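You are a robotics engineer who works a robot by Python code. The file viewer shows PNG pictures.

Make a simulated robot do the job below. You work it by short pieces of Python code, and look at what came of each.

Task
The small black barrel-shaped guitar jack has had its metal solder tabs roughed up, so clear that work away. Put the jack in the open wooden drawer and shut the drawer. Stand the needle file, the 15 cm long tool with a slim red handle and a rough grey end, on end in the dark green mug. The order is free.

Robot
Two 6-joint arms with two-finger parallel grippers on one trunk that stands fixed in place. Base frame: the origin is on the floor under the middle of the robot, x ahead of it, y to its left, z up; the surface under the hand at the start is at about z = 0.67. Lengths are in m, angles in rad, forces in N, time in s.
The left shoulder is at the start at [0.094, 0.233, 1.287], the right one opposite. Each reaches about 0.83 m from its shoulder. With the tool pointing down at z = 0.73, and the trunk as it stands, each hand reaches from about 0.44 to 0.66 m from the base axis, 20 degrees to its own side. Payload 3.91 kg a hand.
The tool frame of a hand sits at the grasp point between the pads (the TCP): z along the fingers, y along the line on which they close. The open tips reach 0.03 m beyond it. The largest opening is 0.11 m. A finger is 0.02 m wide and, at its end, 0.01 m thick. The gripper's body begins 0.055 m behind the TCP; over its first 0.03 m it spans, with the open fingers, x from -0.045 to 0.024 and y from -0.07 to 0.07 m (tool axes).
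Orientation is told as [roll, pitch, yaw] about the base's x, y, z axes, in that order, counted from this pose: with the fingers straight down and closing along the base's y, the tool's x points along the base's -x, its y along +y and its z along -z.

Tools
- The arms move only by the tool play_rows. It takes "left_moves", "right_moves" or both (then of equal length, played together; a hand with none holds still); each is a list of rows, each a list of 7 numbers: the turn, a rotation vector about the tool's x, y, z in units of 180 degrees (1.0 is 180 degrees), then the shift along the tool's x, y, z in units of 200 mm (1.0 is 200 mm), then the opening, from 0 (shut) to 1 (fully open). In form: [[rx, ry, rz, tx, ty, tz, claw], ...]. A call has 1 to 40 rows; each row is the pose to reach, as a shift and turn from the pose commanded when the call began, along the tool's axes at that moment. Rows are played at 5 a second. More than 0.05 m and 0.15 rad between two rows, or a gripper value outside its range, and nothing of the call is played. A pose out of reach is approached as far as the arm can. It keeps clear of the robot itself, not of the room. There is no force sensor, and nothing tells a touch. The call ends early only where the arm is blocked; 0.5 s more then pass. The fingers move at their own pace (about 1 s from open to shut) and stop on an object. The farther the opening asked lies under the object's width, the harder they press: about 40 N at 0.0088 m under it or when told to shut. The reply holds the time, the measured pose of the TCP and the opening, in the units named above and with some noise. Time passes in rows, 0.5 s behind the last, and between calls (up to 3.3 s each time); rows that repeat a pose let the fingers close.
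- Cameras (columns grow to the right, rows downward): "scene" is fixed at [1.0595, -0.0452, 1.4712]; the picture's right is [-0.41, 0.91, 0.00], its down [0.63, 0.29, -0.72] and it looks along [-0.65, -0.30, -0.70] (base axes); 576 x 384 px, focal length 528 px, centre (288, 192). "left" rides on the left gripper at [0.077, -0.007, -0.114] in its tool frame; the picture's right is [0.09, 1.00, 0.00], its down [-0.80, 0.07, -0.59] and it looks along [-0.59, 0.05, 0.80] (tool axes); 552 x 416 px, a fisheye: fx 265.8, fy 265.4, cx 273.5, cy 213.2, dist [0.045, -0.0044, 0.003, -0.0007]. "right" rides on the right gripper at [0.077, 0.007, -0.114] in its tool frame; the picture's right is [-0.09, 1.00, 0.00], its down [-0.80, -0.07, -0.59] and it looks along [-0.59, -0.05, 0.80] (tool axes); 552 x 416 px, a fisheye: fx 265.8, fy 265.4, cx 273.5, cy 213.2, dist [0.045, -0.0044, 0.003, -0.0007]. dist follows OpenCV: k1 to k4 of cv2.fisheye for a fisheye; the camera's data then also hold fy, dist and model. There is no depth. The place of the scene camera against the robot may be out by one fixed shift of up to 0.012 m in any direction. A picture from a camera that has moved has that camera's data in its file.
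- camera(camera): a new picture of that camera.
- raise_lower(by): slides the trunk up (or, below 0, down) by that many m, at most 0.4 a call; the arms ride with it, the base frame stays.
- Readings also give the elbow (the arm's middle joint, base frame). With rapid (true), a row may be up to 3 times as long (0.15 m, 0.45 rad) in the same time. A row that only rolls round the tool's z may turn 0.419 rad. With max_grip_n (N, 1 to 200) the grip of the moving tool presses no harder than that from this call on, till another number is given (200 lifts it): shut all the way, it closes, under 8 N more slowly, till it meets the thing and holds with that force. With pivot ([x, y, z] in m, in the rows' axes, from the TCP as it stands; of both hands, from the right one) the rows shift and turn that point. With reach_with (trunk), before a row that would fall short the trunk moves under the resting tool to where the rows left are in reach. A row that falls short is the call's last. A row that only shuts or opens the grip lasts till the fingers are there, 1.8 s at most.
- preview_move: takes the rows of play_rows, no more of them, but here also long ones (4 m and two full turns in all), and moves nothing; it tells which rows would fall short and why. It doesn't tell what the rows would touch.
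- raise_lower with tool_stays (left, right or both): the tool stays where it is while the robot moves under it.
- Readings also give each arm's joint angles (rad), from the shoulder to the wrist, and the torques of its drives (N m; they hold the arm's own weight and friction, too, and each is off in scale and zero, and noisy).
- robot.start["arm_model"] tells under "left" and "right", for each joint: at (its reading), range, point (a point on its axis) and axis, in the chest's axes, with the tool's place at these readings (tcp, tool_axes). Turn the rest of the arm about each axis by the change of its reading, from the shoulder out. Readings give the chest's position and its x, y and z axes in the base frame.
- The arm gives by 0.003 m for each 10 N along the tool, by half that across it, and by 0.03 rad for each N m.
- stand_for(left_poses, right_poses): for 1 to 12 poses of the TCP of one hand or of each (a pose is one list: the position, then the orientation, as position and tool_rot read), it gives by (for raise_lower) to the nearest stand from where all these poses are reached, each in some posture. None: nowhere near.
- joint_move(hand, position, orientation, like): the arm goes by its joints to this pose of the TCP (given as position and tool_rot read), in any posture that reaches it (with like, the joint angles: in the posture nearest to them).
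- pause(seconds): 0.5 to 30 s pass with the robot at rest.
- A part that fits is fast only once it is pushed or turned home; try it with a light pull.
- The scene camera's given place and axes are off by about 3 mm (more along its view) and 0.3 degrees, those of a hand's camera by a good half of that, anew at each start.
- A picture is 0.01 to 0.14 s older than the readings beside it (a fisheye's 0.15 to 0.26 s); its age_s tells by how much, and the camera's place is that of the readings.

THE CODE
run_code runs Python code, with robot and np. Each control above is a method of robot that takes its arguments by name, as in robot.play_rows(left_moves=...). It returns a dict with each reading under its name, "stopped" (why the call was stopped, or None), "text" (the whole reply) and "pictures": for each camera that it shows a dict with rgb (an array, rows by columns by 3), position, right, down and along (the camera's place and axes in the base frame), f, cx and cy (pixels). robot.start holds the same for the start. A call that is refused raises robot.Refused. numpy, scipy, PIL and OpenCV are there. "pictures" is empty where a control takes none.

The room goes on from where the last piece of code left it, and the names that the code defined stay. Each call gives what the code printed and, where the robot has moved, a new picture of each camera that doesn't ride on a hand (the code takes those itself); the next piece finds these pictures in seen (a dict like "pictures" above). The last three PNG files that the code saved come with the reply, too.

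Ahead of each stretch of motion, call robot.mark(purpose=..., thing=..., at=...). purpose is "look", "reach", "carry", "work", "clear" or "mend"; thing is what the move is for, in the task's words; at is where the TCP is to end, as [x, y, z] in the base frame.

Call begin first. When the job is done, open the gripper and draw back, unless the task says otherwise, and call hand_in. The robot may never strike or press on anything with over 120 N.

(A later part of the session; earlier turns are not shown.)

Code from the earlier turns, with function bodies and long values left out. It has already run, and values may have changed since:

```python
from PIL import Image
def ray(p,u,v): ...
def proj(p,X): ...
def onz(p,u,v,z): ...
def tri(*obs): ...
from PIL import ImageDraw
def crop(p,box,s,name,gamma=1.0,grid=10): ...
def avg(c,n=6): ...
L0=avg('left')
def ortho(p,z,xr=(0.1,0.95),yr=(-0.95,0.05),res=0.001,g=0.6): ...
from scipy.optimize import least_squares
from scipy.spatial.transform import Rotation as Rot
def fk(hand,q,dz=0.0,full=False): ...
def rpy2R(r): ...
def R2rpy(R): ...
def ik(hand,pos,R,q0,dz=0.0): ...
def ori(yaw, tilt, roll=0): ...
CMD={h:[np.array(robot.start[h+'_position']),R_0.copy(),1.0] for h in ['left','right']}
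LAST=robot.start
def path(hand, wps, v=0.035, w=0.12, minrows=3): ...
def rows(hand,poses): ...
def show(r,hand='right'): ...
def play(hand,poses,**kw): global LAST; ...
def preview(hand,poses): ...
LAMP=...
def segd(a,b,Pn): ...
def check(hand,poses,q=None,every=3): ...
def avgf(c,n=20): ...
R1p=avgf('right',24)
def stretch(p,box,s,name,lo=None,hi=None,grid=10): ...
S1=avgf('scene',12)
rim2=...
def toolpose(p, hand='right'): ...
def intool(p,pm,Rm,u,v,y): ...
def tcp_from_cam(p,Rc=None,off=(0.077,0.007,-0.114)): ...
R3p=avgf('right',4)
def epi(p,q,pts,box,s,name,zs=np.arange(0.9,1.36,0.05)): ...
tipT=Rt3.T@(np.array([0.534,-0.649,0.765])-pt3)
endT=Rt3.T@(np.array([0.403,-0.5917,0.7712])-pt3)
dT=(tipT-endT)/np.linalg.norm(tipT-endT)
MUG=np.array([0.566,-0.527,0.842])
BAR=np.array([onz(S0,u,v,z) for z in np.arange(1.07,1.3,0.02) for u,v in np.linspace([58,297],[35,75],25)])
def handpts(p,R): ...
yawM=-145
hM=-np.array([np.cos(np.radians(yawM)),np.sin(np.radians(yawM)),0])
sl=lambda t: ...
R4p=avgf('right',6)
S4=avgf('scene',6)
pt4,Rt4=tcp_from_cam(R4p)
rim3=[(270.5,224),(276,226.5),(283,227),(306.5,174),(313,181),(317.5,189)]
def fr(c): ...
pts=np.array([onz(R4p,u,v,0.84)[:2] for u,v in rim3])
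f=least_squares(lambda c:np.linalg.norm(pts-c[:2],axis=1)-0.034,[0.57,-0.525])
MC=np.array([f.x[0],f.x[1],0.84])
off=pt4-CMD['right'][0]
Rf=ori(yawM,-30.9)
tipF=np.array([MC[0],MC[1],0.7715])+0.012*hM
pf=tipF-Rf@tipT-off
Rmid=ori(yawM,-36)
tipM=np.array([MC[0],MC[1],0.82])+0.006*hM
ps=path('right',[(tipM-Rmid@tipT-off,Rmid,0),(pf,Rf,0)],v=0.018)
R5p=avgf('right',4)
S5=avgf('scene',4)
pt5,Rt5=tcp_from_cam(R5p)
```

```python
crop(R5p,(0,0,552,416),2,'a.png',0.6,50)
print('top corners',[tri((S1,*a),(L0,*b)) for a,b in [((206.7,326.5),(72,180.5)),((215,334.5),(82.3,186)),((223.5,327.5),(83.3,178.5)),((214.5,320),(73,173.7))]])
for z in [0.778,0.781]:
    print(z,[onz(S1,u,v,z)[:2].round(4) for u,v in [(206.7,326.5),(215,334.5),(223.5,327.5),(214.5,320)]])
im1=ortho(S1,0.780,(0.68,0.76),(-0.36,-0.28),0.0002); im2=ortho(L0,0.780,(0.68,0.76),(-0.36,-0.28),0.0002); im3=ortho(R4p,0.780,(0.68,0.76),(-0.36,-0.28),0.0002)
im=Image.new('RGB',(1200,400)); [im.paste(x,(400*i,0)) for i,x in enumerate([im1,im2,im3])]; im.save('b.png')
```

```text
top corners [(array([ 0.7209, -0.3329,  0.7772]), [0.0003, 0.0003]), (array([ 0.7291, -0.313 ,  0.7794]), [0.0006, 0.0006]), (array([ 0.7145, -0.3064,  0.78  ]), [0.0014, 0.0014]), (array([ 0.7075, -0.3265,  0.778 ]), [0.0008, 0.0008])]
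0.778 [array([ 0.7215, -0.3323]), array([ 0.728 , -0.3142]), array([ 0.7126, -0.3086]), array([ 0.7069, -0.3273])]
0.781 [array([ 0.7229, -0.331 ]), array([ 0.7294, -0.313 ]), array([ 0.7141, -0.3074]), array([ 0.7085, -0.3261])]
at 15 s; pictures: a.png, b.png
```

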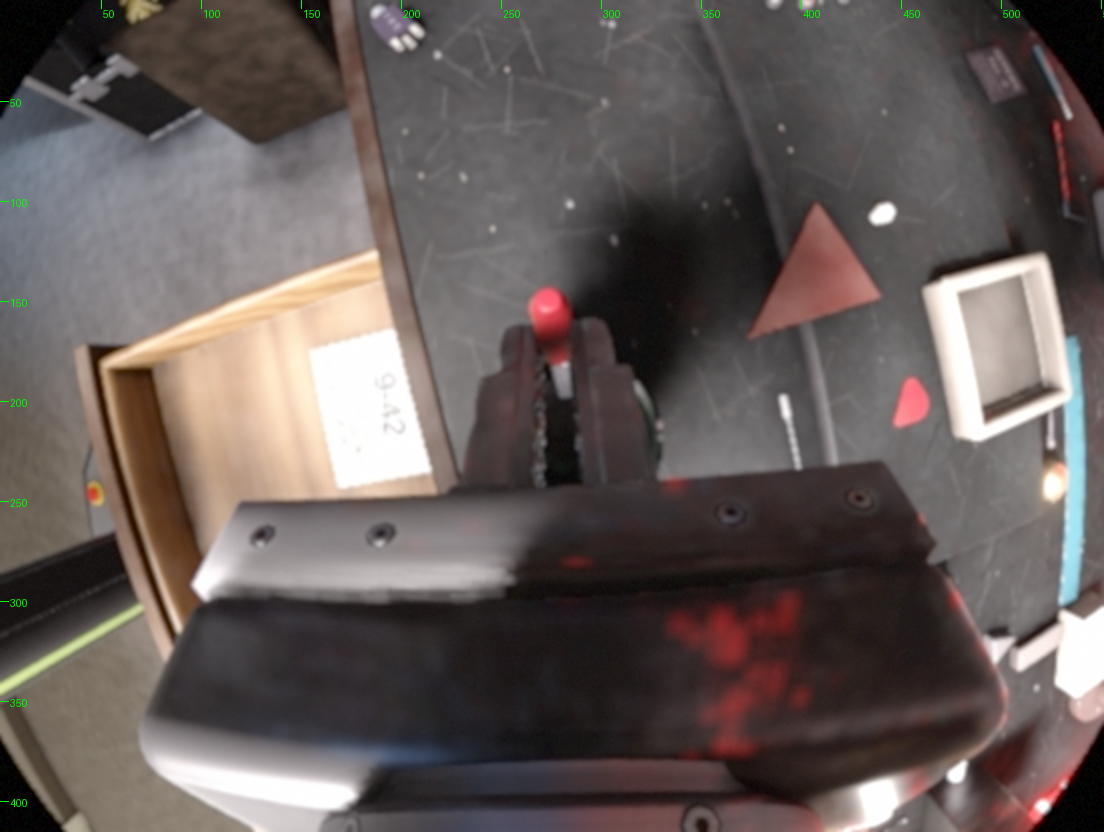

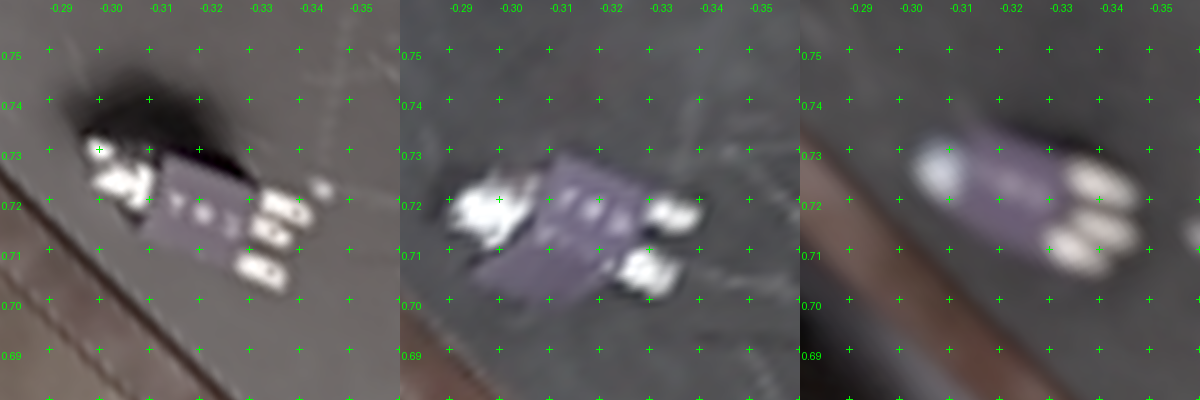

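```python
J=np.array([0.7190,-0.3200,0.772]); qn=LAST['right_joint angles']
FILE=np.linspace([0.582,-0.521,0.77],[0.612,-0.503,0.917],10)
def oriJ(yaw,a,b): # b leans the fingers along the closing axis
    return ori(yaw,-a)@Rot.from_euler('x',-b,degrees=True).as_matrix()
print(oriJ(-110,20,5)[:,2])
for dz in [-0.08,-0.12,-0.16,-0.2]:
  for dl,a,b in [(0,15,0),(0,25,0),(5,25,0),(5,25,5),(8,30,5),(5,35,5),(0,20,8)]:
    R=oriJ(-110-dl,a,b); p=J-0.021*R[:,2]
    q,e=ik('right',p,R,qn,dz); pts=fk('right',q,dz,True)[2]
    print(dz,dl,a,b,q.round(2),round(e,4),'elbow',pts[3].round(2),'wrist',pts[5].round(2),'file %.3f'%segd(pts[3],pts[5],FILE))
R=oriJ(-115,25,3); print(robot.stand_for(right_poses=[[*map(float,J-0.021*R[:,2]),*map(float,R2rpy(R))]])['text'])
```

```text
[ 0.1984  0.2904 -0.9361]
-0.08 0 15 0 [ 1.1   0.36  0.    0.12  0.59 -1.19  1.63] 0.0166 elbow [ 0.41 -0.3   1.08] wrist [ 0.68 -0.37  0.98] file 0.165
-0.08 0 25 0 [ 1.07  0.4   0.    0.12  0.8  -1.18  1.52] 0.0177 elbow [ 0.41 -0.32  1.08] wrist [ 0.67 -0.4   0.97] file 0.131
-0.08 5 25 0 [ 1.07  0.4   0.    0.12  0.8  -1.16  1.59] 0.0123 elbow [ 0.41 -0.32  1.08] wrist [ 0.67 -0.39  0.97] file 0.131
-0.08 5 25 5 [ 1.04  0.4   0.    0.17  0.79 -1.12  1.62] 0.0 elbow [ 0.4  -0.32  1.07] wrist [ 0.66 -0.39  0.96] file 0.130
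-0.08 8 30 5 [ 0.94  0.42  0.    0.34  0.88 -1.15  1.68] 0.0 elbow [ 0.38 -0.33  1.04] wrist [ 0.65 -0.4   0.95] file 0.113
-0.08 5 35 5 [ 1.02  0.43  0.    0.12  1.03 -1.11  1.46] 0.0025 elbow [ 0.4  -0.33  1.06] wrist [ 0.65 -0.42  0.95] file 0.095
-0.08 0 20 8 [ 0.97  0.38  0.    0.35  0.67 -1.18  1.66] 0.0 elbow [ 0.39 -0.32  1.05] wrist [ 0.67 -0.38  0.97] file 0.146
-0.12 0 15 0 [ 1.16  0.38  0.    0.12  0.58 -1.28  1.65] 0.0066 elbow [ 0.42 -0.31  1.07] wrist [ 0.69 -0.37  0.98] file 0.165
-0.12 0 25 0 [ 1.12  0.43  0.    0.12  0.79 -1.27  1.54] 0.0072 elbow [ 0.42 -0.32  1.06] wrist [ 0.68 -0.4   0.97] file 0.130
-0.12 5 25 0 [ 1.12  0.43  0.    0.12  0.79 -1.25  1.62] 0.0017 elbow [ 0.41 -0.32  1.06] wrist [ 0.68 -0.4   0.96] file 0.130
-0.12 5 25 5 [ 0.92  0.42  0.    0.55  0.76 -1.33  1.8 ] 0.0 elbow [ 0.38 -0.34  1.  ] wrist [ 0.66 -0.39  0.96] file 0.128
-0.12 8 30 5 [ 0.87  0.44  0.    0.61  0.85 -1.3   1.83] 0.0 elbow [ 0.37 -0.35  0.98] wrist [ 0.65 -0.4   0.95] file 0.112
-0.12 5 35 5 [ 0.89  0.46  0.    0.51  0.98 -1.27  1.7 ] 0.0 elbow [ 0.37 -0.35  0.99] wrist [ 0.65 -0.42  0.94] file 0.094
-0.12 0 20 8 [ 0.92  0.4   0.    0.6   0.65 -1.35  1.77] 0.0 elbow [ 0.38 -0.33  0.99] wrist [ 0.67 -0.38  0.97] file 0.144
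-0.16 0 15 0 [ 1.15  0.4   0.    0.28  0.57 -1.43  1.71] 0.0 elbow [ 0.42 -0.31  1.02] wrist [ 0.7  -0.37  0.98] file 0.162
-0.16 0 25 0 [ 1.11  0.45  0.    0.28  0.78 -1.41  1.63] 0.0 elbow [ 0.41 -0.33  1.02] wrist [ 0.69 -0.4   0.96] file 0.127
-0.16 5 25 0 [ 1.02  0.45  0.    0.47  0.78 -1.44  1.78] 0.0 elbow [ 0.4  -0.34  0.99] wrist [ 0.68 -0.4   0.96] file 0.125
-0.16 5 25 5 [ 0.91  0.45  0.    0.7   0.76 -1.44  1.88] 0.0 elbow [ 0.38 -0.35  0.96] wrist [ 0.66 -0.39  0.96] file 0.126
-0.16 8 30 5 [ 0.87  0.47  0.    0.75  0.85 -1.4   1.93] 0.0 elbow [ 0.37 -0.36  0.95] wrist [ 0.65 -0.4   0.95] file 0.110
-0.16 5 35 5 [ 0.87  0.49  0.    0.69  0.97 -1.38  1.81] 0.0 elbow [ 0.37 -0.36  0.95] wrist [ 0.65 -0.42  0.94] file 0.092
-0.16 0 20 8 [ 0.91  0.42  0.    0.74  0.66 -1.46  1.84] 0.0 elbow [ 0.38 -0.34  0.95] wrist [ 0.67 -0.38  0.97] file 0.141
-0.2 0 15 0 [ 1.11  0.42  0.    0.49  0.58 -1.59  1.79] 0.0 elbow [ 0.41 -0.32  0.97] wrist [ 0.7  -0.37  0.98] file 0.156
-0.2 0 25 0 [ 1.07  0.47  0.    0.5   0.78 -1.55  1.74] 0.0 elbow [ 0.4  -0.34  0.97] wrist [ 0.69 -0.4   0.96] file 0.122
-0.2 5 25 0 [ 1.02  0.47  0.    0.61  0.78 -1.55  1.87] 0.0 elbow [ 0.4  -0.35  0.95] wrist [ 0.68 -0.4   0.96] file 0.122
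-0.2 5 25 5 [ 0.93  0.47  0.    0.8   0.77 -1.54  1.95] 0.0 elbow [ 0.38 -0.35  0.92] wrist [ 0.66 -0.39  0.96] file 0.123
-0.2 8 30 5 [ 0.88  0.49  0.    0.85  0.85 -1.49  2.  ] 0.0 elbow [ 0.37 -0.36  0.91] wrist [ 0.65 -0.4   0.95] file 0.109
-0.2 5 35 5 [ 0.88  0.51  0.    0.8   0.97 -1.46  1.9 ] 0.0 elbow [ 0.37 -0.37  0.92] wrist [ 0.65 -0.42  0.94] file 0.091
-0.2 0 20 8 [ 0.93  0.45  0.    0.83  0.67 -1.56  1.89] 0.0 elbow [ 0.38 -0.35  0.92] wrist [ 0.67 -0.38  0.97] file 0.138
by: -0.3
at 15 s; pictures: scene
```

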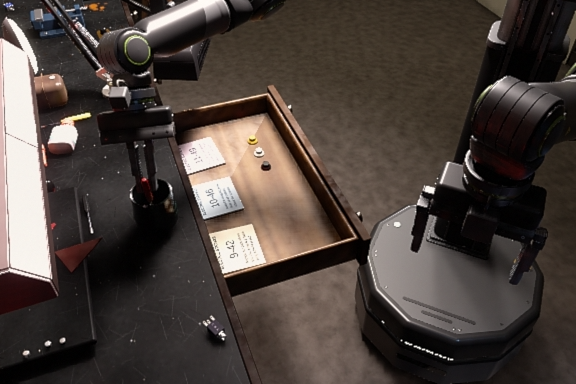

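```python
pd=CMD['right'][0]+np.array([0.001,0.0007,-0.003])
pr=pd-0.05*Rf[:,2]+[0,0,0.035]
robot.mark(purpose='clear',thing='needle file',at=[float(x) for x in pr])
save=[x for x in CMD['right']]
ps=[(pd,Rf,0.0),(pd,Rf,0.33)]
CMD['right']=[pd,Rf,0.33]
ps+=path('right',[(pd-0.035*Rf[:,2]+[0,0,0.005],Rf,0.33),(pr,ori(-140,-28),0.33)],v=0.028)
CMD['right']=save
r=play('right',ps)
R6p=avgf('right',6); S6=avgf('scene',6)
crop(R6p,(190,90,380,250),6,'b.png',0.5)
crop(S6,(80,100,220,260),6,'c.png',0.6)
```

```text
t 17.9 stopped None pos [0.5661, -0.5314, 0.9749] rot [-0.002, 0.488, -2.443] open 0.0369
 cmd [ 0.5675 -0.5303  0.9722] [-0.     0.489 -2.443] q [0.419, 0.949, 0.0, 1.192, 1.264, -1.435, 2.241] tq [13.14, 14.03, 0.64, 3.97, 0.37, 0.07, 0.1] elbow [0.2156, -0.5139, 1.1094] chest [0.0057, -0.0037, 1.2803]
at 18 s; pictures: scene, b.png, c.png
```

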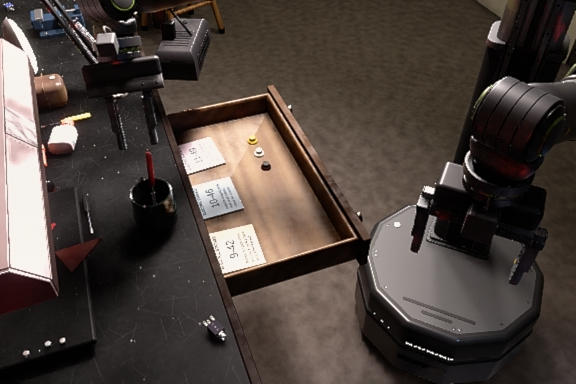

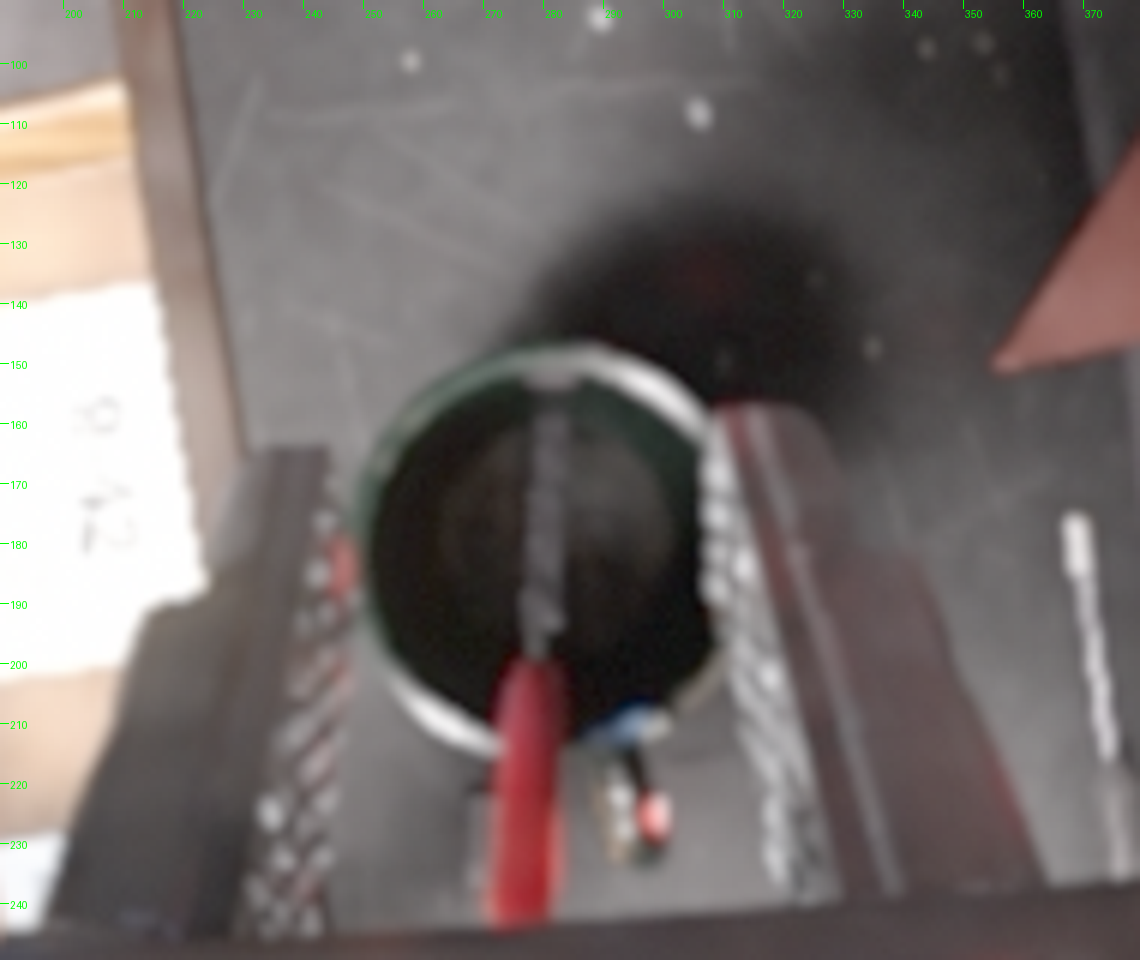

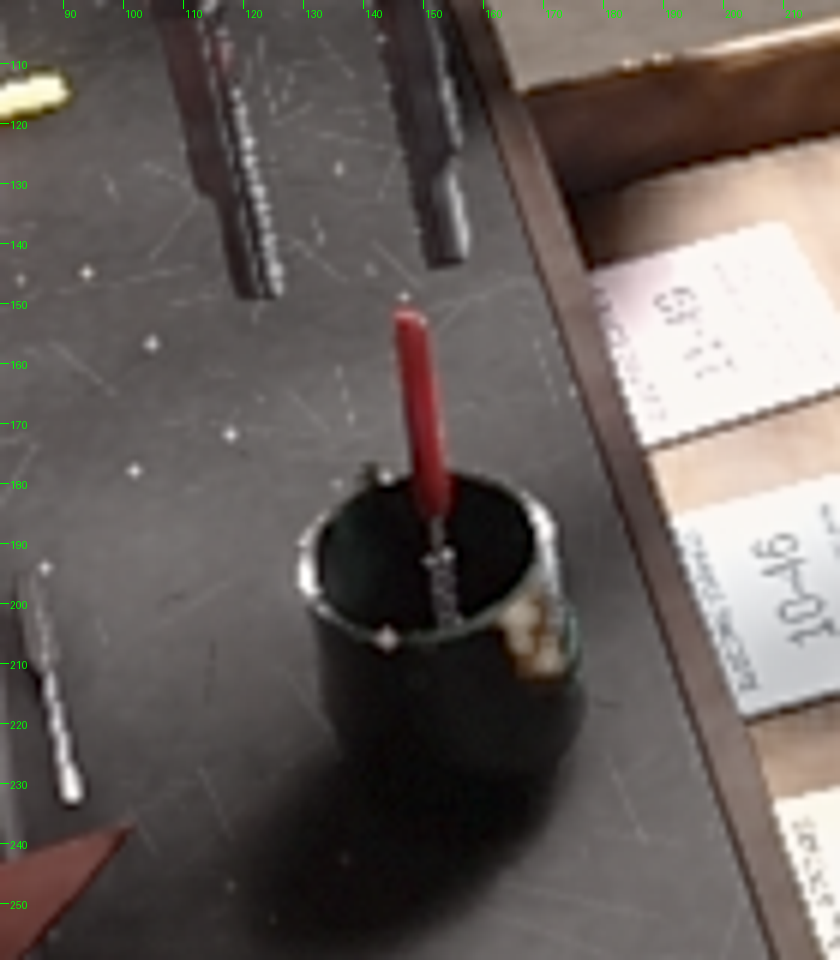

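```python
neck=tri((R6p,278.7,199.5),(S6,152,185.5)); sh=tri((R6p,279.5,194),(S6,152.7,192)); print(neck,sh)
for z in [0.768,0.772,0.776]:
    tp=onz(R6p,281,157,z); v=neck[0]-tp; print(tp,np.linalg.norm(v),np.degrees(np.arccos(v[2]/np.linalg.norm(v))))
tp=onz(R6p,281,157,0.771); v=(neck[0]-tp)/np.linalg.norm(neck[0]-tp); top=tp+0.146*v; print('top',top,proj(S6,top))
FILE=np.linspace(tp,top,10)
RJ=oriJ(-114,18,5)
low=lambda R,o:min((R@[x,y,0.03])[2] for x in(-0.01,0.01) for y in (-o/2-0.01,o/2+0.01))
print('lowest finger corner under TCP',low(RJ,0.036),low(RJ,0.014))
pJ=J-0.022*RJ[:,2]; pJ[2]=0.764+0.0012-low(RJ,0.036); print(pJ,RJ.T@(J-pJ))
ph=pJ-0.03*RJ[:,2]+[0,0,0.15]
ps=path('right',[(ph,RJ,0.33)])
check('right',ps)
for p,R,c in ps:
    H=handpts(p,R); print(p.round(3),'bar %.3f'%np.linalg.norm(H[:,None]-BAR,axis=2).min())
preview('right',ps)
print(ik('right',pJ,RJ,qn,-0.15))
```

```text
(array([ 0.5546, -0.5358,  0.8439]), [0.0026, 0.0026]) (array([ 0.5588, -0.5335,  0.833 ]), [0.0024, 0.0024])
[ 0.5957 -0.5107  0.768 ] 0.08987544519248344 32.381373429719034
[ 0.5955 -0.5109  0.772 ] 0.086389229496675 33.66636693402132
[ 0.5953 -0.5111  0.776 ] 0.08295018000783494 35.058735528845396
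top [ 0.527  -0.5526  0.893 ] [146.5567 152.1307]
lowest finger corner under TCP -0.03383421475535033 -0.032922424347550584
[ 0.7145 -0.3254  0.799 ] [-0.0019 -0.0005  0.0279]
0 [ 0.574 -0.521  0.972] [ 0.46  0.91  0.    1.14  1.21 -1.45  2.21] 0.0 lamp: fore 0.195 hand 0.324 cam 0.396 elb [ 0.23 -0.5   1.1 ]
3 [ 0.63  -0.443  0.975] [ 0.64  0.71  0.    1.1   0.96 -1.56  2.14] 0.0 lamp: fore 0.244 hand 0.405 cam 0.476 elb [ 0.3  -0.44  1.09]
6 [ 0.69  -0.359  0.977] [ 0.86  0.5   0.    0.89  0.7  -1.59  1.99] 0.0 lamp: fore 0.331 hand 0.502 cam 0.569 elb [ 0.36 -0.37  1.11]
8 [ 0.708 -0.333  0.977] [ 0.94  0.44  0.    0.78  0.64 -1.57  1.93] 0.0 lamp: fore 0.364 hand 0.532 cam 0.598 elb [ 0.38 -0.34  1.12]
[ 0.574 -0.521  0.972] bar 0.042
[ 0.589 -0.5    0.973] bar 0.045
[ 0.61  -0.471  0.974] bar 0.050
[ 0.63  -0.443  0.975] bar 0.055
[ 0.65  -0.415  0.975] bar 0.058
[ 0.67  -0.387  0.976] bar 0.059
[ 0.69  -0.359  0.977] bar 0.060
[ 0.703 -0.34   0.977] bar 0.061
[ 0.708 -0.333  0.977] bar 0.061
9 every row is in reach
(array([ 0.9543,  0.4132,  0.    ,  0.6626,  0.6146, -1.473 ,  1.8898]), np.float64(7.837152182940808e-09))
at 18 s; pictures: scene
```

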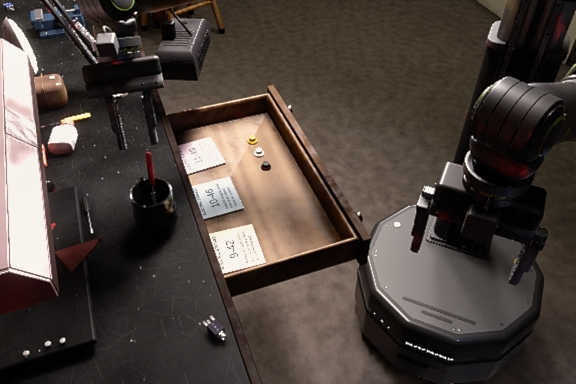

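```python
RJ=oriJ(-113,13,4); DZ=-0.17
pJ=J-0.024*RJ[:,2]; pJ[2]=0.764+0.0012-low(RJ,0.036); print(pJ,RJ.T@(J-pJ), ik('right',pJ,RJ,qn,DZ))
ph=pJ-0.028*RJ[:,2]+[0,0,-DZ-0.002]
ps=path('right',[(ph,RJ,0.33)])
q=check('right',ps); print('bar',min(np.linalg.norm(handpts(p,R)[:,None]-BAR,axis=2).min() for p,R,c in ps))
print(fk('right',q,DZ,True)[2])
pv_=preview('right',ps)
# what lies under the idle left hand, seen from its own camera
print([onz(L0,u,v,0.76).round(2) for u,v in [(310,135),(365,100),(305,192),(420,120)]])
print('stool corner',tri((L0,362,97),(R6p,0,0)) if 0 else '')
crop(R6p,(0,0,552,416),2,'a.png',0.6,50)
```

```text
[ 0.7154 -0.3243  0.7985] [-0.0007 -0.0002  0.0271] (array([ 1.0082,  0.3999,  0.    ,  0.6456,  0.524 , -1.5487,  1.8948]), np.float64(1.6495637377508388e-08))
0 [ 0.573 -0.522  0.973] [ 0.46  0.91  0.    1.14  1.21 -1.45  2.21] 0.0 lamp: fore 0.195 hand 0.323 cam 0.396 elb [ 0.23 -0.5   1.1 ]
3 [ 0.623 -0.453  0.981] [ 0.64  0.73  0.    1.11  0.96 -1.59  2.16] 0.0 lamp: fore 0.242 hand 0.401 cam 0.471 elb [ 0.29 -0.45  1.09]
6 [ 0.677 -0.377  0.989] [ 0.85  0.54  0.    0.95  0.69 -1.66  2.03] 0.0 lamp: fore 0.320 hand 0.490 cam 0.559 elb [ 0.36 -0.38  1.11]
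9 [ 0.711 -0.329  0.994] [ 1.    0.42  0.    0.74  0.54 -1.63  1.92] 0.0 lamp: fore 0.386 hand 0.549 cam 0.616 elb [ 0.4  -0.33  1.14]
bar 0.04123374803828138
[[ 0.0801 -0.1644  1.1104]
 [ 0.0947 -0.2325  1.1181]
 [ 0.1819 -0.2638  1.0686]
 [ 0.3959 -0.3327  0.9694]
 [ 0.4896 -0.3473  0.9692]
 [ 0.6822 -0.3633  1.0083]
 [ 0.6906 -0.3535  0.9549]]
10 every row is in reach
[array([0.64, 0.04, 0.76]), array([0.58, 0.1 , 0.76]), array([0.73, 0.04, 0.76]), array([0.59, 0.19, 0.76])]
stool corner
at 18 s; pictures: scene, a.png
```

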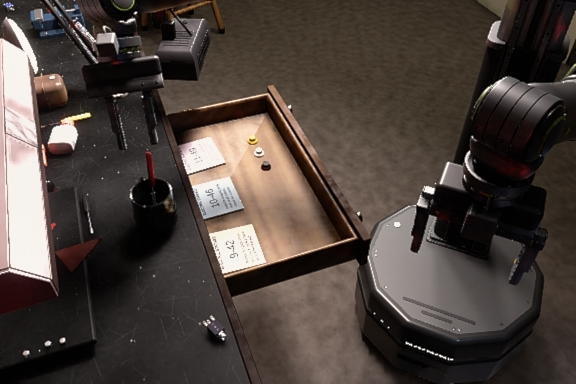

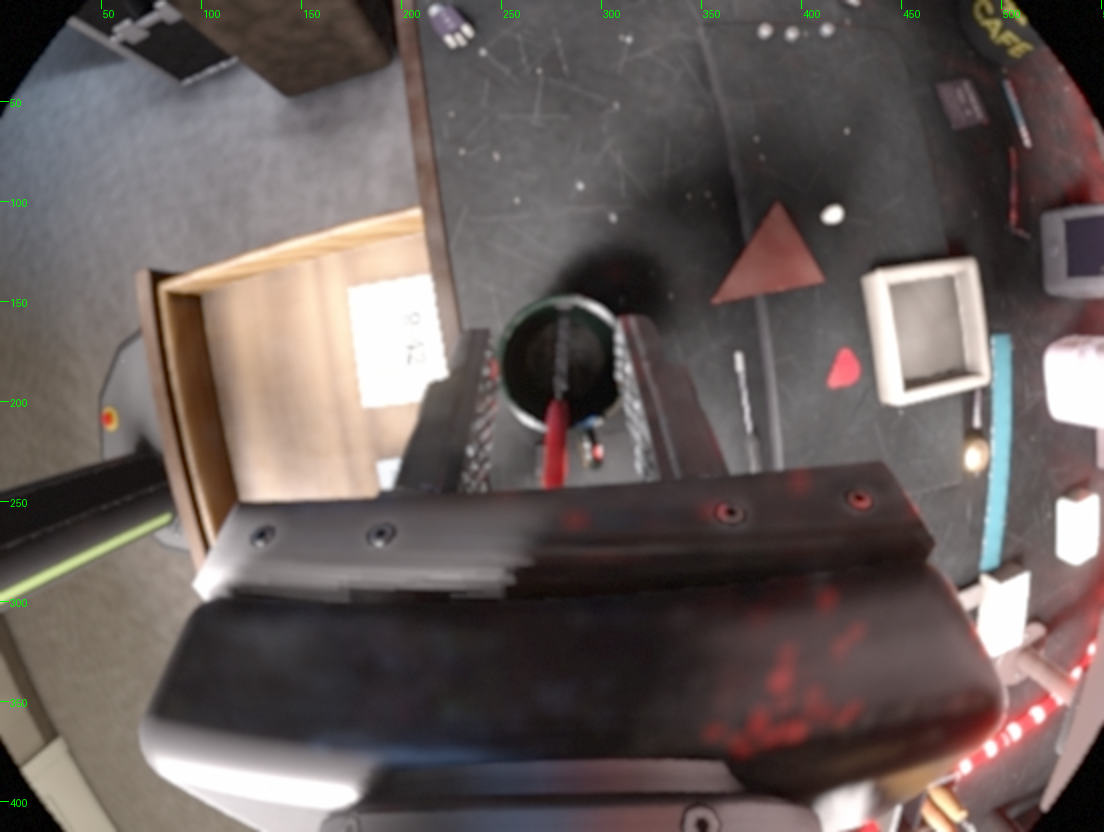

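```python
print(tri((L0,362,97),(R4p,148,105)),tri((L0,313,133),(R4p,194,88)),tri((L0,405,125),(R4p,93,57)))
print('leaf',tri((L0,387,165),(R4p,103,37)),tri((L0,325,203),(R4p,147,15)))
pl=np.array(robot.start['left_position'])
im=crop(L0,(150,0,450,260),3,'a.png',0.7,50); d=ImageDraw.Draw(im)
for z in [0.9,0.84,0.77]:
    for x,y in [(-0.02,-0.07),(-0.02,0.07),(0.02,0.07),(0.02,-0.07)]:
        a,b=proj(L0,[pl[0]+x,pl[1]+y,z]); a=(a-150)*3;b*=3; d.ellipse([a-3,b-3,a+3,b+3],outline='red')
im.save('a.png')
```

```text
(array([0.6995, 0.3497, 0.0438]), [0.0087, 0.0087]) (array([0.8784, 0.1754, 0.0439]), [0.0074, 0.0074]) (array([0.6812, 0.3106, 0.5113]), [0.0179, 0.0179])
leaf (array([0.7578, 0.267 , 0.5618]), [0.0044, 0.0044]) (array([0.868 , 0.1334, 0.5795]), [0.0049, 0.0049])
at 18 s; pictures: a.png
```

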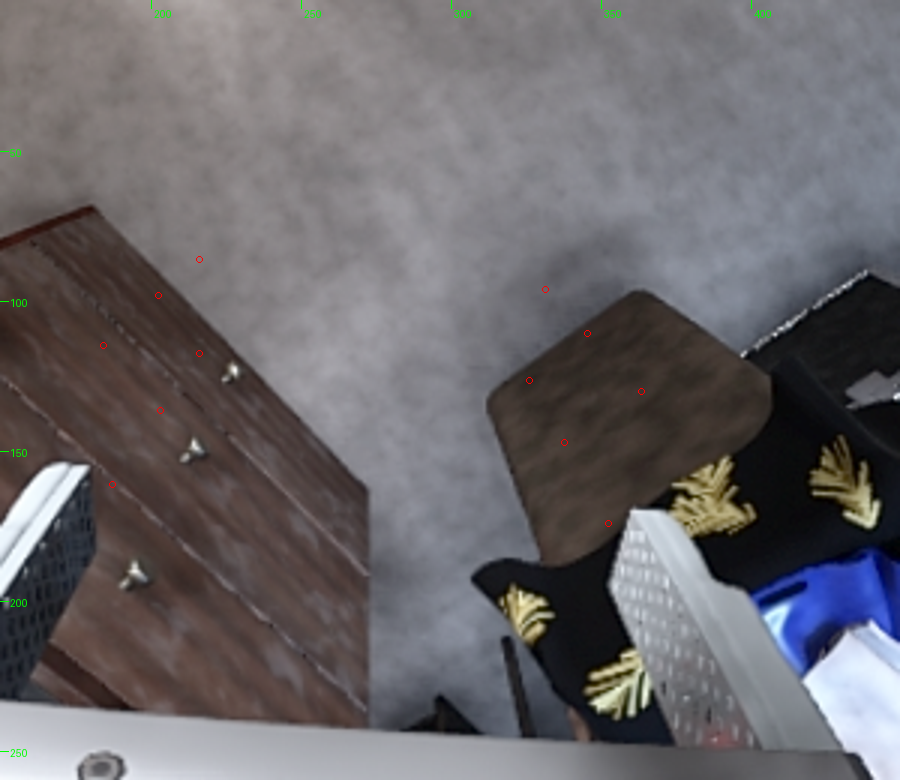

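```python
robot.mark(purpose='reach',thing='small black barrel-shaped guitar jack',at=[float(x) for x in pJ])
r=play('right',ps)
R7p=avgf('right',4)
print('jack seen at',proj(R7p,J))
assert not r['stopped'] and np.linalg.norm(np.array(r['right_position'])-ph)<0.01
r=robot.raise_lower(by=DZ); LAST=r
for h in CMD: CMD[h][0]=CMD[h][0]+[0,0,DZ]
show(r); print(r['left_position'])
R8p=avgf('right',8); print(tcp_from_cam(R8p)[0])
crop(R8p,(0,0,552,416),2,'a.png',0.6,50)
crop(R8p,(220,70,330,200),8,'b.png',0.6)
u,v=proj(R7p,J).astype(int); crop(R7p,(u-30,v-30,u+30,v+30),12,'c.png',0.6,5)
```

```text
t 20.4 stopped None pos [0.7093, -0.3272, 0.9966] rot [0.065, 0.229, -1.977] open 0.0369
 cmd [ 0.7111 -0.3293  0.9937] [ 0.07   0.227 -1.972] q [0.974, 0.426, 0.0, 0.82, 0.548, -1.676, 1.957] tq [21.36, 7.17, 0.59, 5.1, 0.18, -0.02, 0.12] elbow [0.3929, -0.3344, 1.1293] chest [0.0063, -0.003, 1.279]
jack seen at [269.2305 134.9569]
t 23.0 stopped None pos [0.7085, -0.3276, 0.8275] rot [0.067, 0.229, -1.977] open 0.0369
 cmd [ 0.7111 -0.3293  0.8237] [ 0.07   0.227 -1.972] q [0.977, 0.426, 0.0, 0.813, 0.548, -1.672, 1.955] tq [20.61, 6.82, 0.92, 5.03, 0.21, 0.11, 0.01] elbow [0.3921, -0.3347, 0.963] chest [0.0055, -0.0011, 1.1104]
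[0.5994, -0.0142, 0.8145]
[ 0.7095 -0.3273  0.8293]
at 23 s; pictures: scene, a.png, b.png, c.png
```

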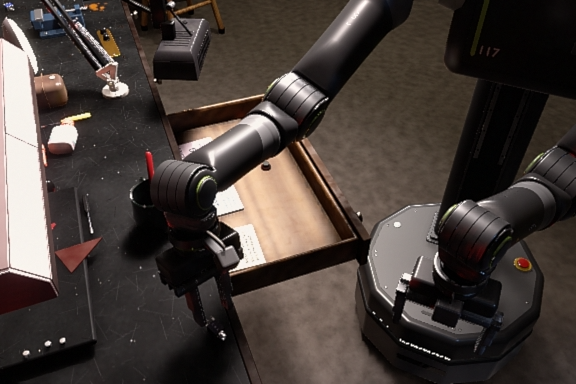

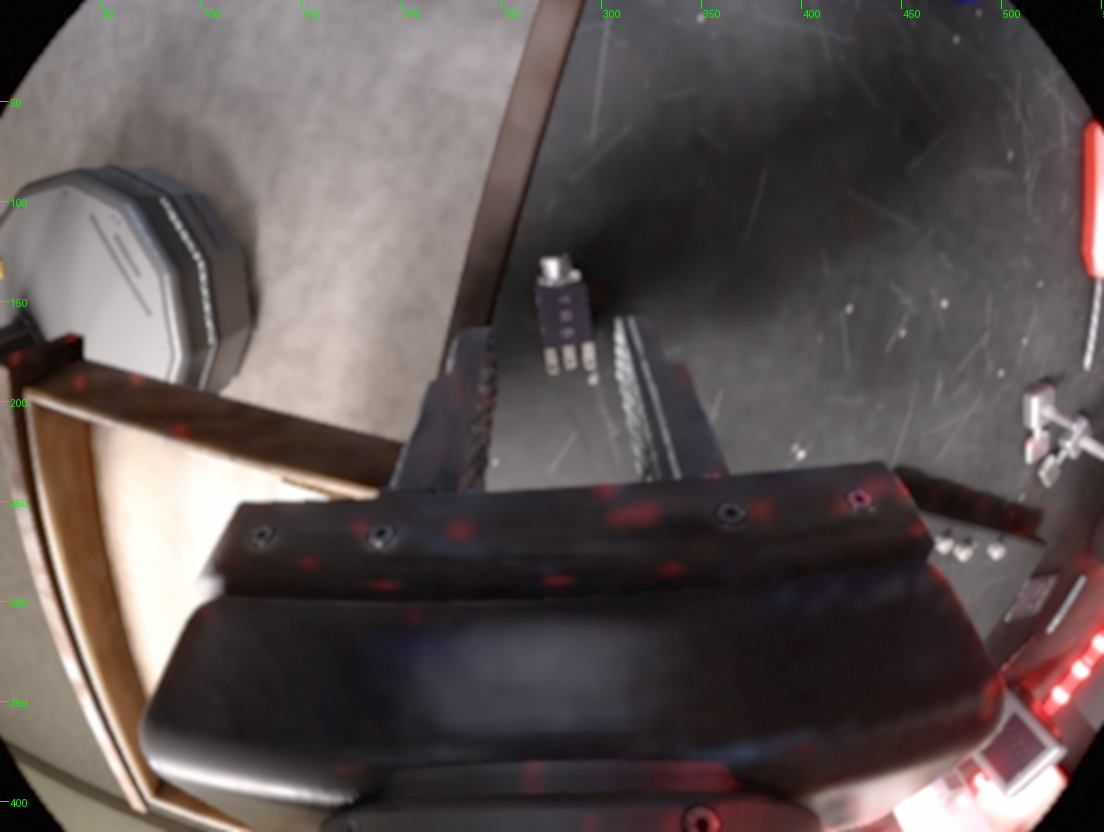

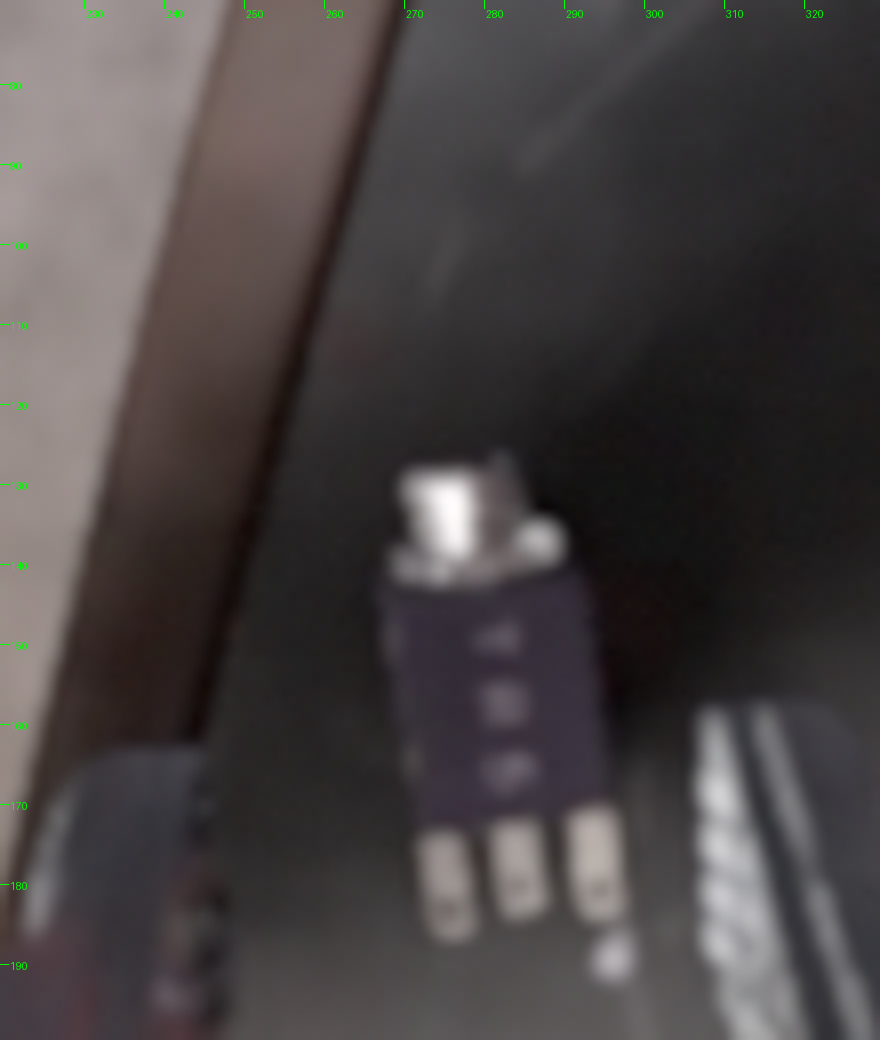

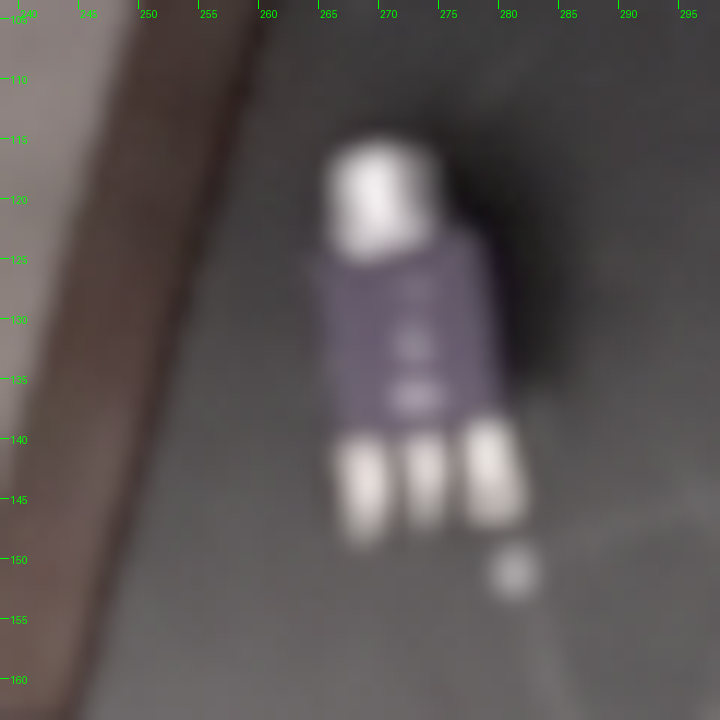

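```python
pt8,Rt8=tcp_from_cam(R8p)
print('R letter',tri((R8p,282.5,157.5),(S1,214.5,326.5)),'speck',tri((R8p,296,189),(S1,199,323)),tri((R8p,296,189),(R7p,281.3,151)),tri((R8p,296,189),(R4p,239.7,70.5)))
for z in [0.779,0.781]:
    c=[onz(R8p,u,v,z) for u,v in [(269.5,143.5),(293,141),(296,170.5),(272,173.5)]]
    cc=np.mean(c,0); print(cc,np.linalg.norm(c[0]-c[1]),np.linalg.norm(c[1]-c[2]),np.degrees(np.arctan2(*(c[0]+c[1]-c[2]-c[3])[1::-1])), Rt8.T@(cc-[0,0,0.008]-pt8))
crop(R7p,(0,0,552,416),2,'a.png',0.6,50)
```

```text
R letter (array([ 0.724 , -0.3162,  0.7927]), [0.0004, 0.0004]) speck (array([ 0.7214, -0.3449,  0.7788]), [0.0006, 0.0006]) (array([ 0.7218, -0.3466,  0.7723]), [0.0007, 0.0007]) (array([ 0.721 , -0.3505,  0.7616]), [0.0005, 0.0005])
[ 0.724  -0.3194  0.779 ] 0.01590109731999599 0.020773102716703032 66.56464134437567 [-0.0005  0.0063  0.0603]
[ 0.724 -0.319  0.781] 0.015723431428152353 0.020541001010371103 66.56464134437579 [0.0003 0.0063 0.0584]
at 23 s; pictures: a.png
```

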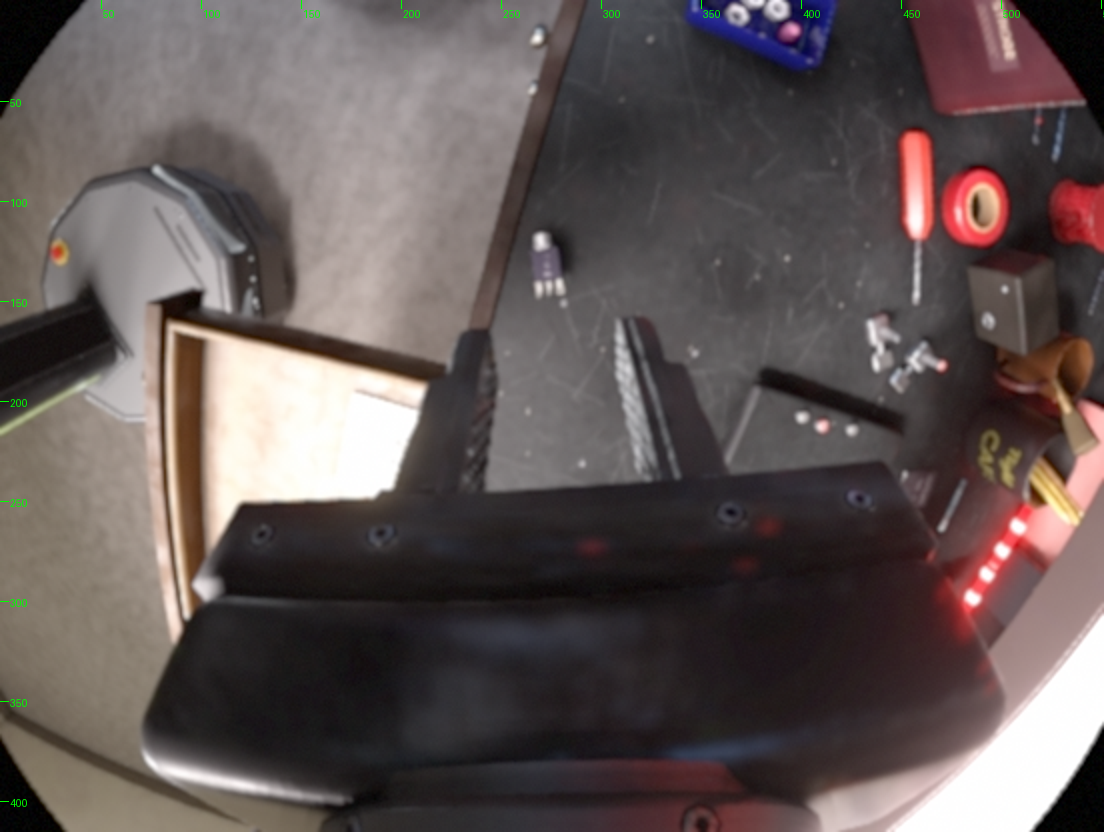

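```python
pc=CMD['right'][0]+RJ@np.array([0,0.0033,0.0315])
ps=path('right',[(pc,RJ,0.30)],v=0.02)+[(pc,RJ,0.0)]
r=play('right',ps,max_grip_n=20)
R9p=avgf('right',4); pt9,Rt9=tcp_from_cam(R9p); print(pt9)
crop(R9p,(220,110,340,230),8,'b.png',0.6)
```

```text
t 25.8 stopped None pos [0.7171, -0.324, 0.7963] rot [0.064, 0.226, -1.973] open 0.0162
 cmd [ 0.7189 -0.325   0.7933] [ 0.07   0.227 -1.972] q [0.998, 0.398, 0.0, 0.679, 0.524, -1.567, 1.908] tq [20.2, 7.51, 0.61, 5.14, 0.3, -0.2, 0.1] elbow [0.3932, -0.3259, 0.9647] chest [0.0057, -0.0011, 1.1103]
[ 0.7171 -0.323   0.7975]
at 26 s; pictures: scene, b.png
```

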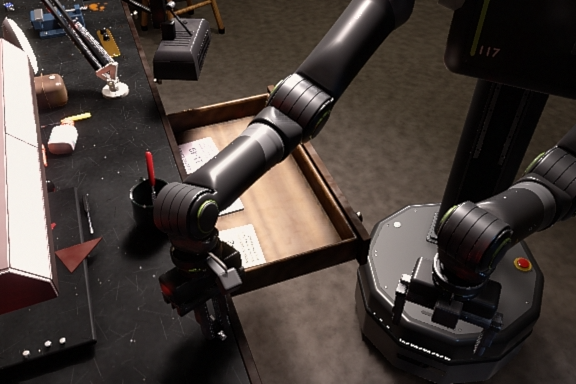

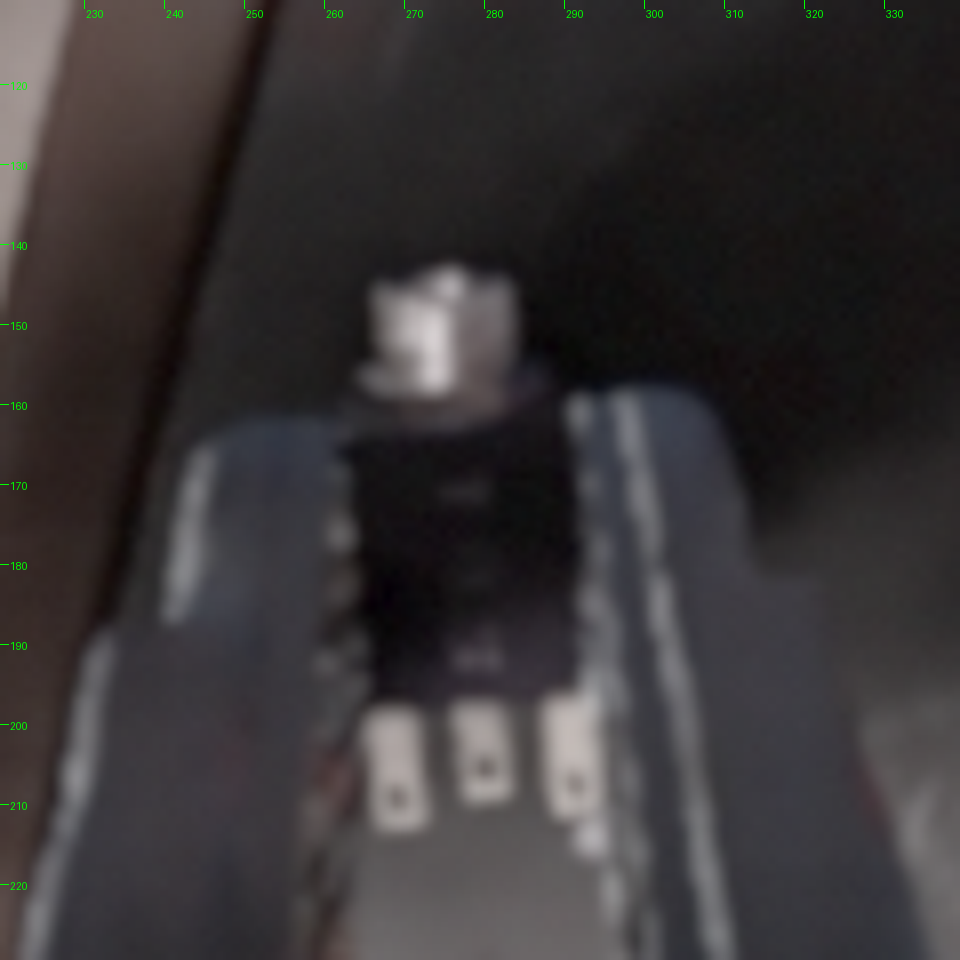

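```python
nn=np.array([1,-1,0])/2**.5; tt=np.array([1,1,0])/2**.5
NT=lambda X:np.array([X@nn,X@tt,X[2]]).round(4)
W=lambda n,t,z:n*nn+t*tt+np.array([0,0,z])
crop(R6p,(55,90,235,260),6,'a.png',0.8)
crop(L0,(20,50,290,250),4,'b.png',0.55)
crop(R3p,(300,50,552,200),5,'c.png',0.45)
for dz in [-0.17,-0.10,0]:
    q=LAST['right_joint angles']
    for nm,p,R in [('mid',np.array([0.56,-0.33,0.83]),ori(-95,-5)),('place',W(0.525,0.05,0.705),ori(-70,0)),('place2',W(0.525,0.05,0.705),ori(-45,5)),('over',W(0.42,0.0,0.79),ori(-45,15)),('front',W(0.375,-0.03,0.73),ori(-45,20)),('push',W(0.55,-0.03,0.725),ori(-45,40)),('end',W(0.69,-0.03,0.72),ori(-45,55))]:
        q,e=ik('right',p,R,q,dz); pts=fk('right',q,dz,True)[2]
        print(dz,nm,q.round(2),round(e,3),'elb',pts[3].round(2),'wr',pts[5].round(2),'lamp up %.3f fore %.3f'%(segd(pts[1],pts[3],LAMP),segd(pts[3],pts[5],LAMP)))
```

```text
-0.17 mid [ 0.58  0.51  0.    1.55  0.69 -2.01  1.87] 0.021 elb [ 0.29 -0.39  0.87] wr [ 0.55 -0.36  1.01] lamp up 0.242 fore 0.242
-0.17 place [ 0.1   0.42  0.    1.92  0.46 -1.99  1.4 ] 0.0 elb [ 0.14 -0.38  0.79] wr [ 0.41 -0.34  0.9 ] lamp up 0.280 fore 0.266
-0.17 place2 [ 0.07  0.38  0.    1.97  0.35 -1.96  0.93] 0.0 elb [ 0.13 -0.36  0.79] wr [ 0.39 -0.32  0.89] lamp up 0.295 fore 0.279
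-0.17 over [-0.22  0.07  0.    2.51 -0.16 -2.01  0.66] 0.033 elb [ 0.02 -0.26  0.77] wr [ 0.25 -0.25  0.94] lamp up 0.424 fore 0.373
-0.17 front [-0.48 -0.11  0.    2.51 -0.28 -1.75  0.52] 0.003 elb [-0.06 -0.19  0.79] wr [ 0.2  -0.24  0.91] lamp up 0.459 fore 0.389
-0.17 push [-0.27  0.39  0.    2.21 -0.15 -1.47  0.9 ] 0.0 elb [ 0.   -0.37  0.79] wr [ 0.28 -0.32  0.87] lamp up 0.331 fore 0.294
-0.17 end [-0.09  0.55  0.    1.81 -0.23 -1.11  1.04] 0.0 elb [ 0.07 -0.42  0.81] wr [ 0.36 -0.4   0.83] lamp up 0.259 fore 0.222
-0.1 mid [ 0.55  0.42  0.    1.44  0.52 -1.96  1.78] 0.0 elb [ 0.29 -0.36  0.92] wr [ 0.56 -0.35  1.02] lamp up 0.267 fore 0.267
-0.1 place [ 0.05  0.34  0.    1.74  0.34 -1.79  1.29] 0.0 elb [ 0.12 -0.35  0.85] wr [ 0.41 -0.34  0.9 ] lamp up 0.303 fore 0.282
-0.1 place2 [ 0.02  0.3   0.    1.79  0.24 -1.74  0.84] 0.0 elb [ 0.11 -0.34  0.85] wr [ 0.39 -0.32  0.89] lamp up 0.317 fore 0.294
-0.1 over [-0.26  0.09  0.    2.38 -0.09 -1.93  0.72] 0.0 elb [ 0.   -0.26  0.84] wr [ 0.26 -0.26  0.97] lamp up 0.421 fore 0.364
-0.1 front [-0.56 -0.12  0.    2.3  -0.26 -1.47  0.57] 0.0 elb [-0.08 -0.18  0.87] wr [ 0.2  -0.24  0.91] lamp up 0.483 fore 0.389
-0.1 push [-0.3   0.29  0.    2.   -0.24 -1.23  0.9 ] 0.0 elb [-0.01 -0.33  0.86] wr [ 0.28 -0.32  0.87] lamp up 0.362 fore 0.301
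-0.1 end [-0.09  0.45  0.    1.6  -0.37 -0.9   1.1 ] 0.0 elb [ 0.07 -0.39  0.87] wr [ 0.36 -0.4   0.83] lamp up 0.285 fore 0.232
0 mid [ 0.49  0.34  0.    1.21  0.42 -1.69  1.67] 0.0 elb [ 0.27 -0.34  1.  ] wr [ 0.56 -0.35  1.02] lamp up 0.294 fore 0.294
0 place [ 0.05  0.26  0.    1.41  0.26 -1.47  1.19] 0.0 elb [ 0.12 -0.32  0.94] wr [ 0.41 -0.34  0.9 ] lamp up 0.328 fore 0.297
0 place2 [ 0.02  0.23  0.    1.46  0.17 -1.42  0.77] 0.0 elb [ 0.11 -0.31  0.94] wr [ 0.39 -0.32  0.89] lamp up 0.341 fore 0.307
0 over [-0.36  0.03  0.    2.08 -0.13 -1.54  0.71] 0.0 elb [-0.03 -0.24  0.95] wr [ 0.26 -0.26  0.97] lamp up 0.452 fore 0.366
0 front [-0.54 -0.09  0.    1.95 -0.26 -1.15  0.68] 0.0 elb [-0.08 -0.19  0.97] wr [ 0.2  -0.24  0.91] lamp up 0.506 fore 0.389
0 push [-0.27  0.21  0.    1.64 -0.36 -0.91  0.99] 0.0 elb [ 0.   -0.3   0.95] wr [ 0.28 -0.32  0.87] lamp up 0.384 fore 0.304
0 end [-0.01  0.35  0.    1.18 -0.65 -0.61  1.34] 0.0 elb [ 0.1  -0.35  0.95] wr [ 0.36 -0.4   0.83] lamp up 0.306 fore 0.242
at 26 s; pictures: a.png, b.png, c.png
```

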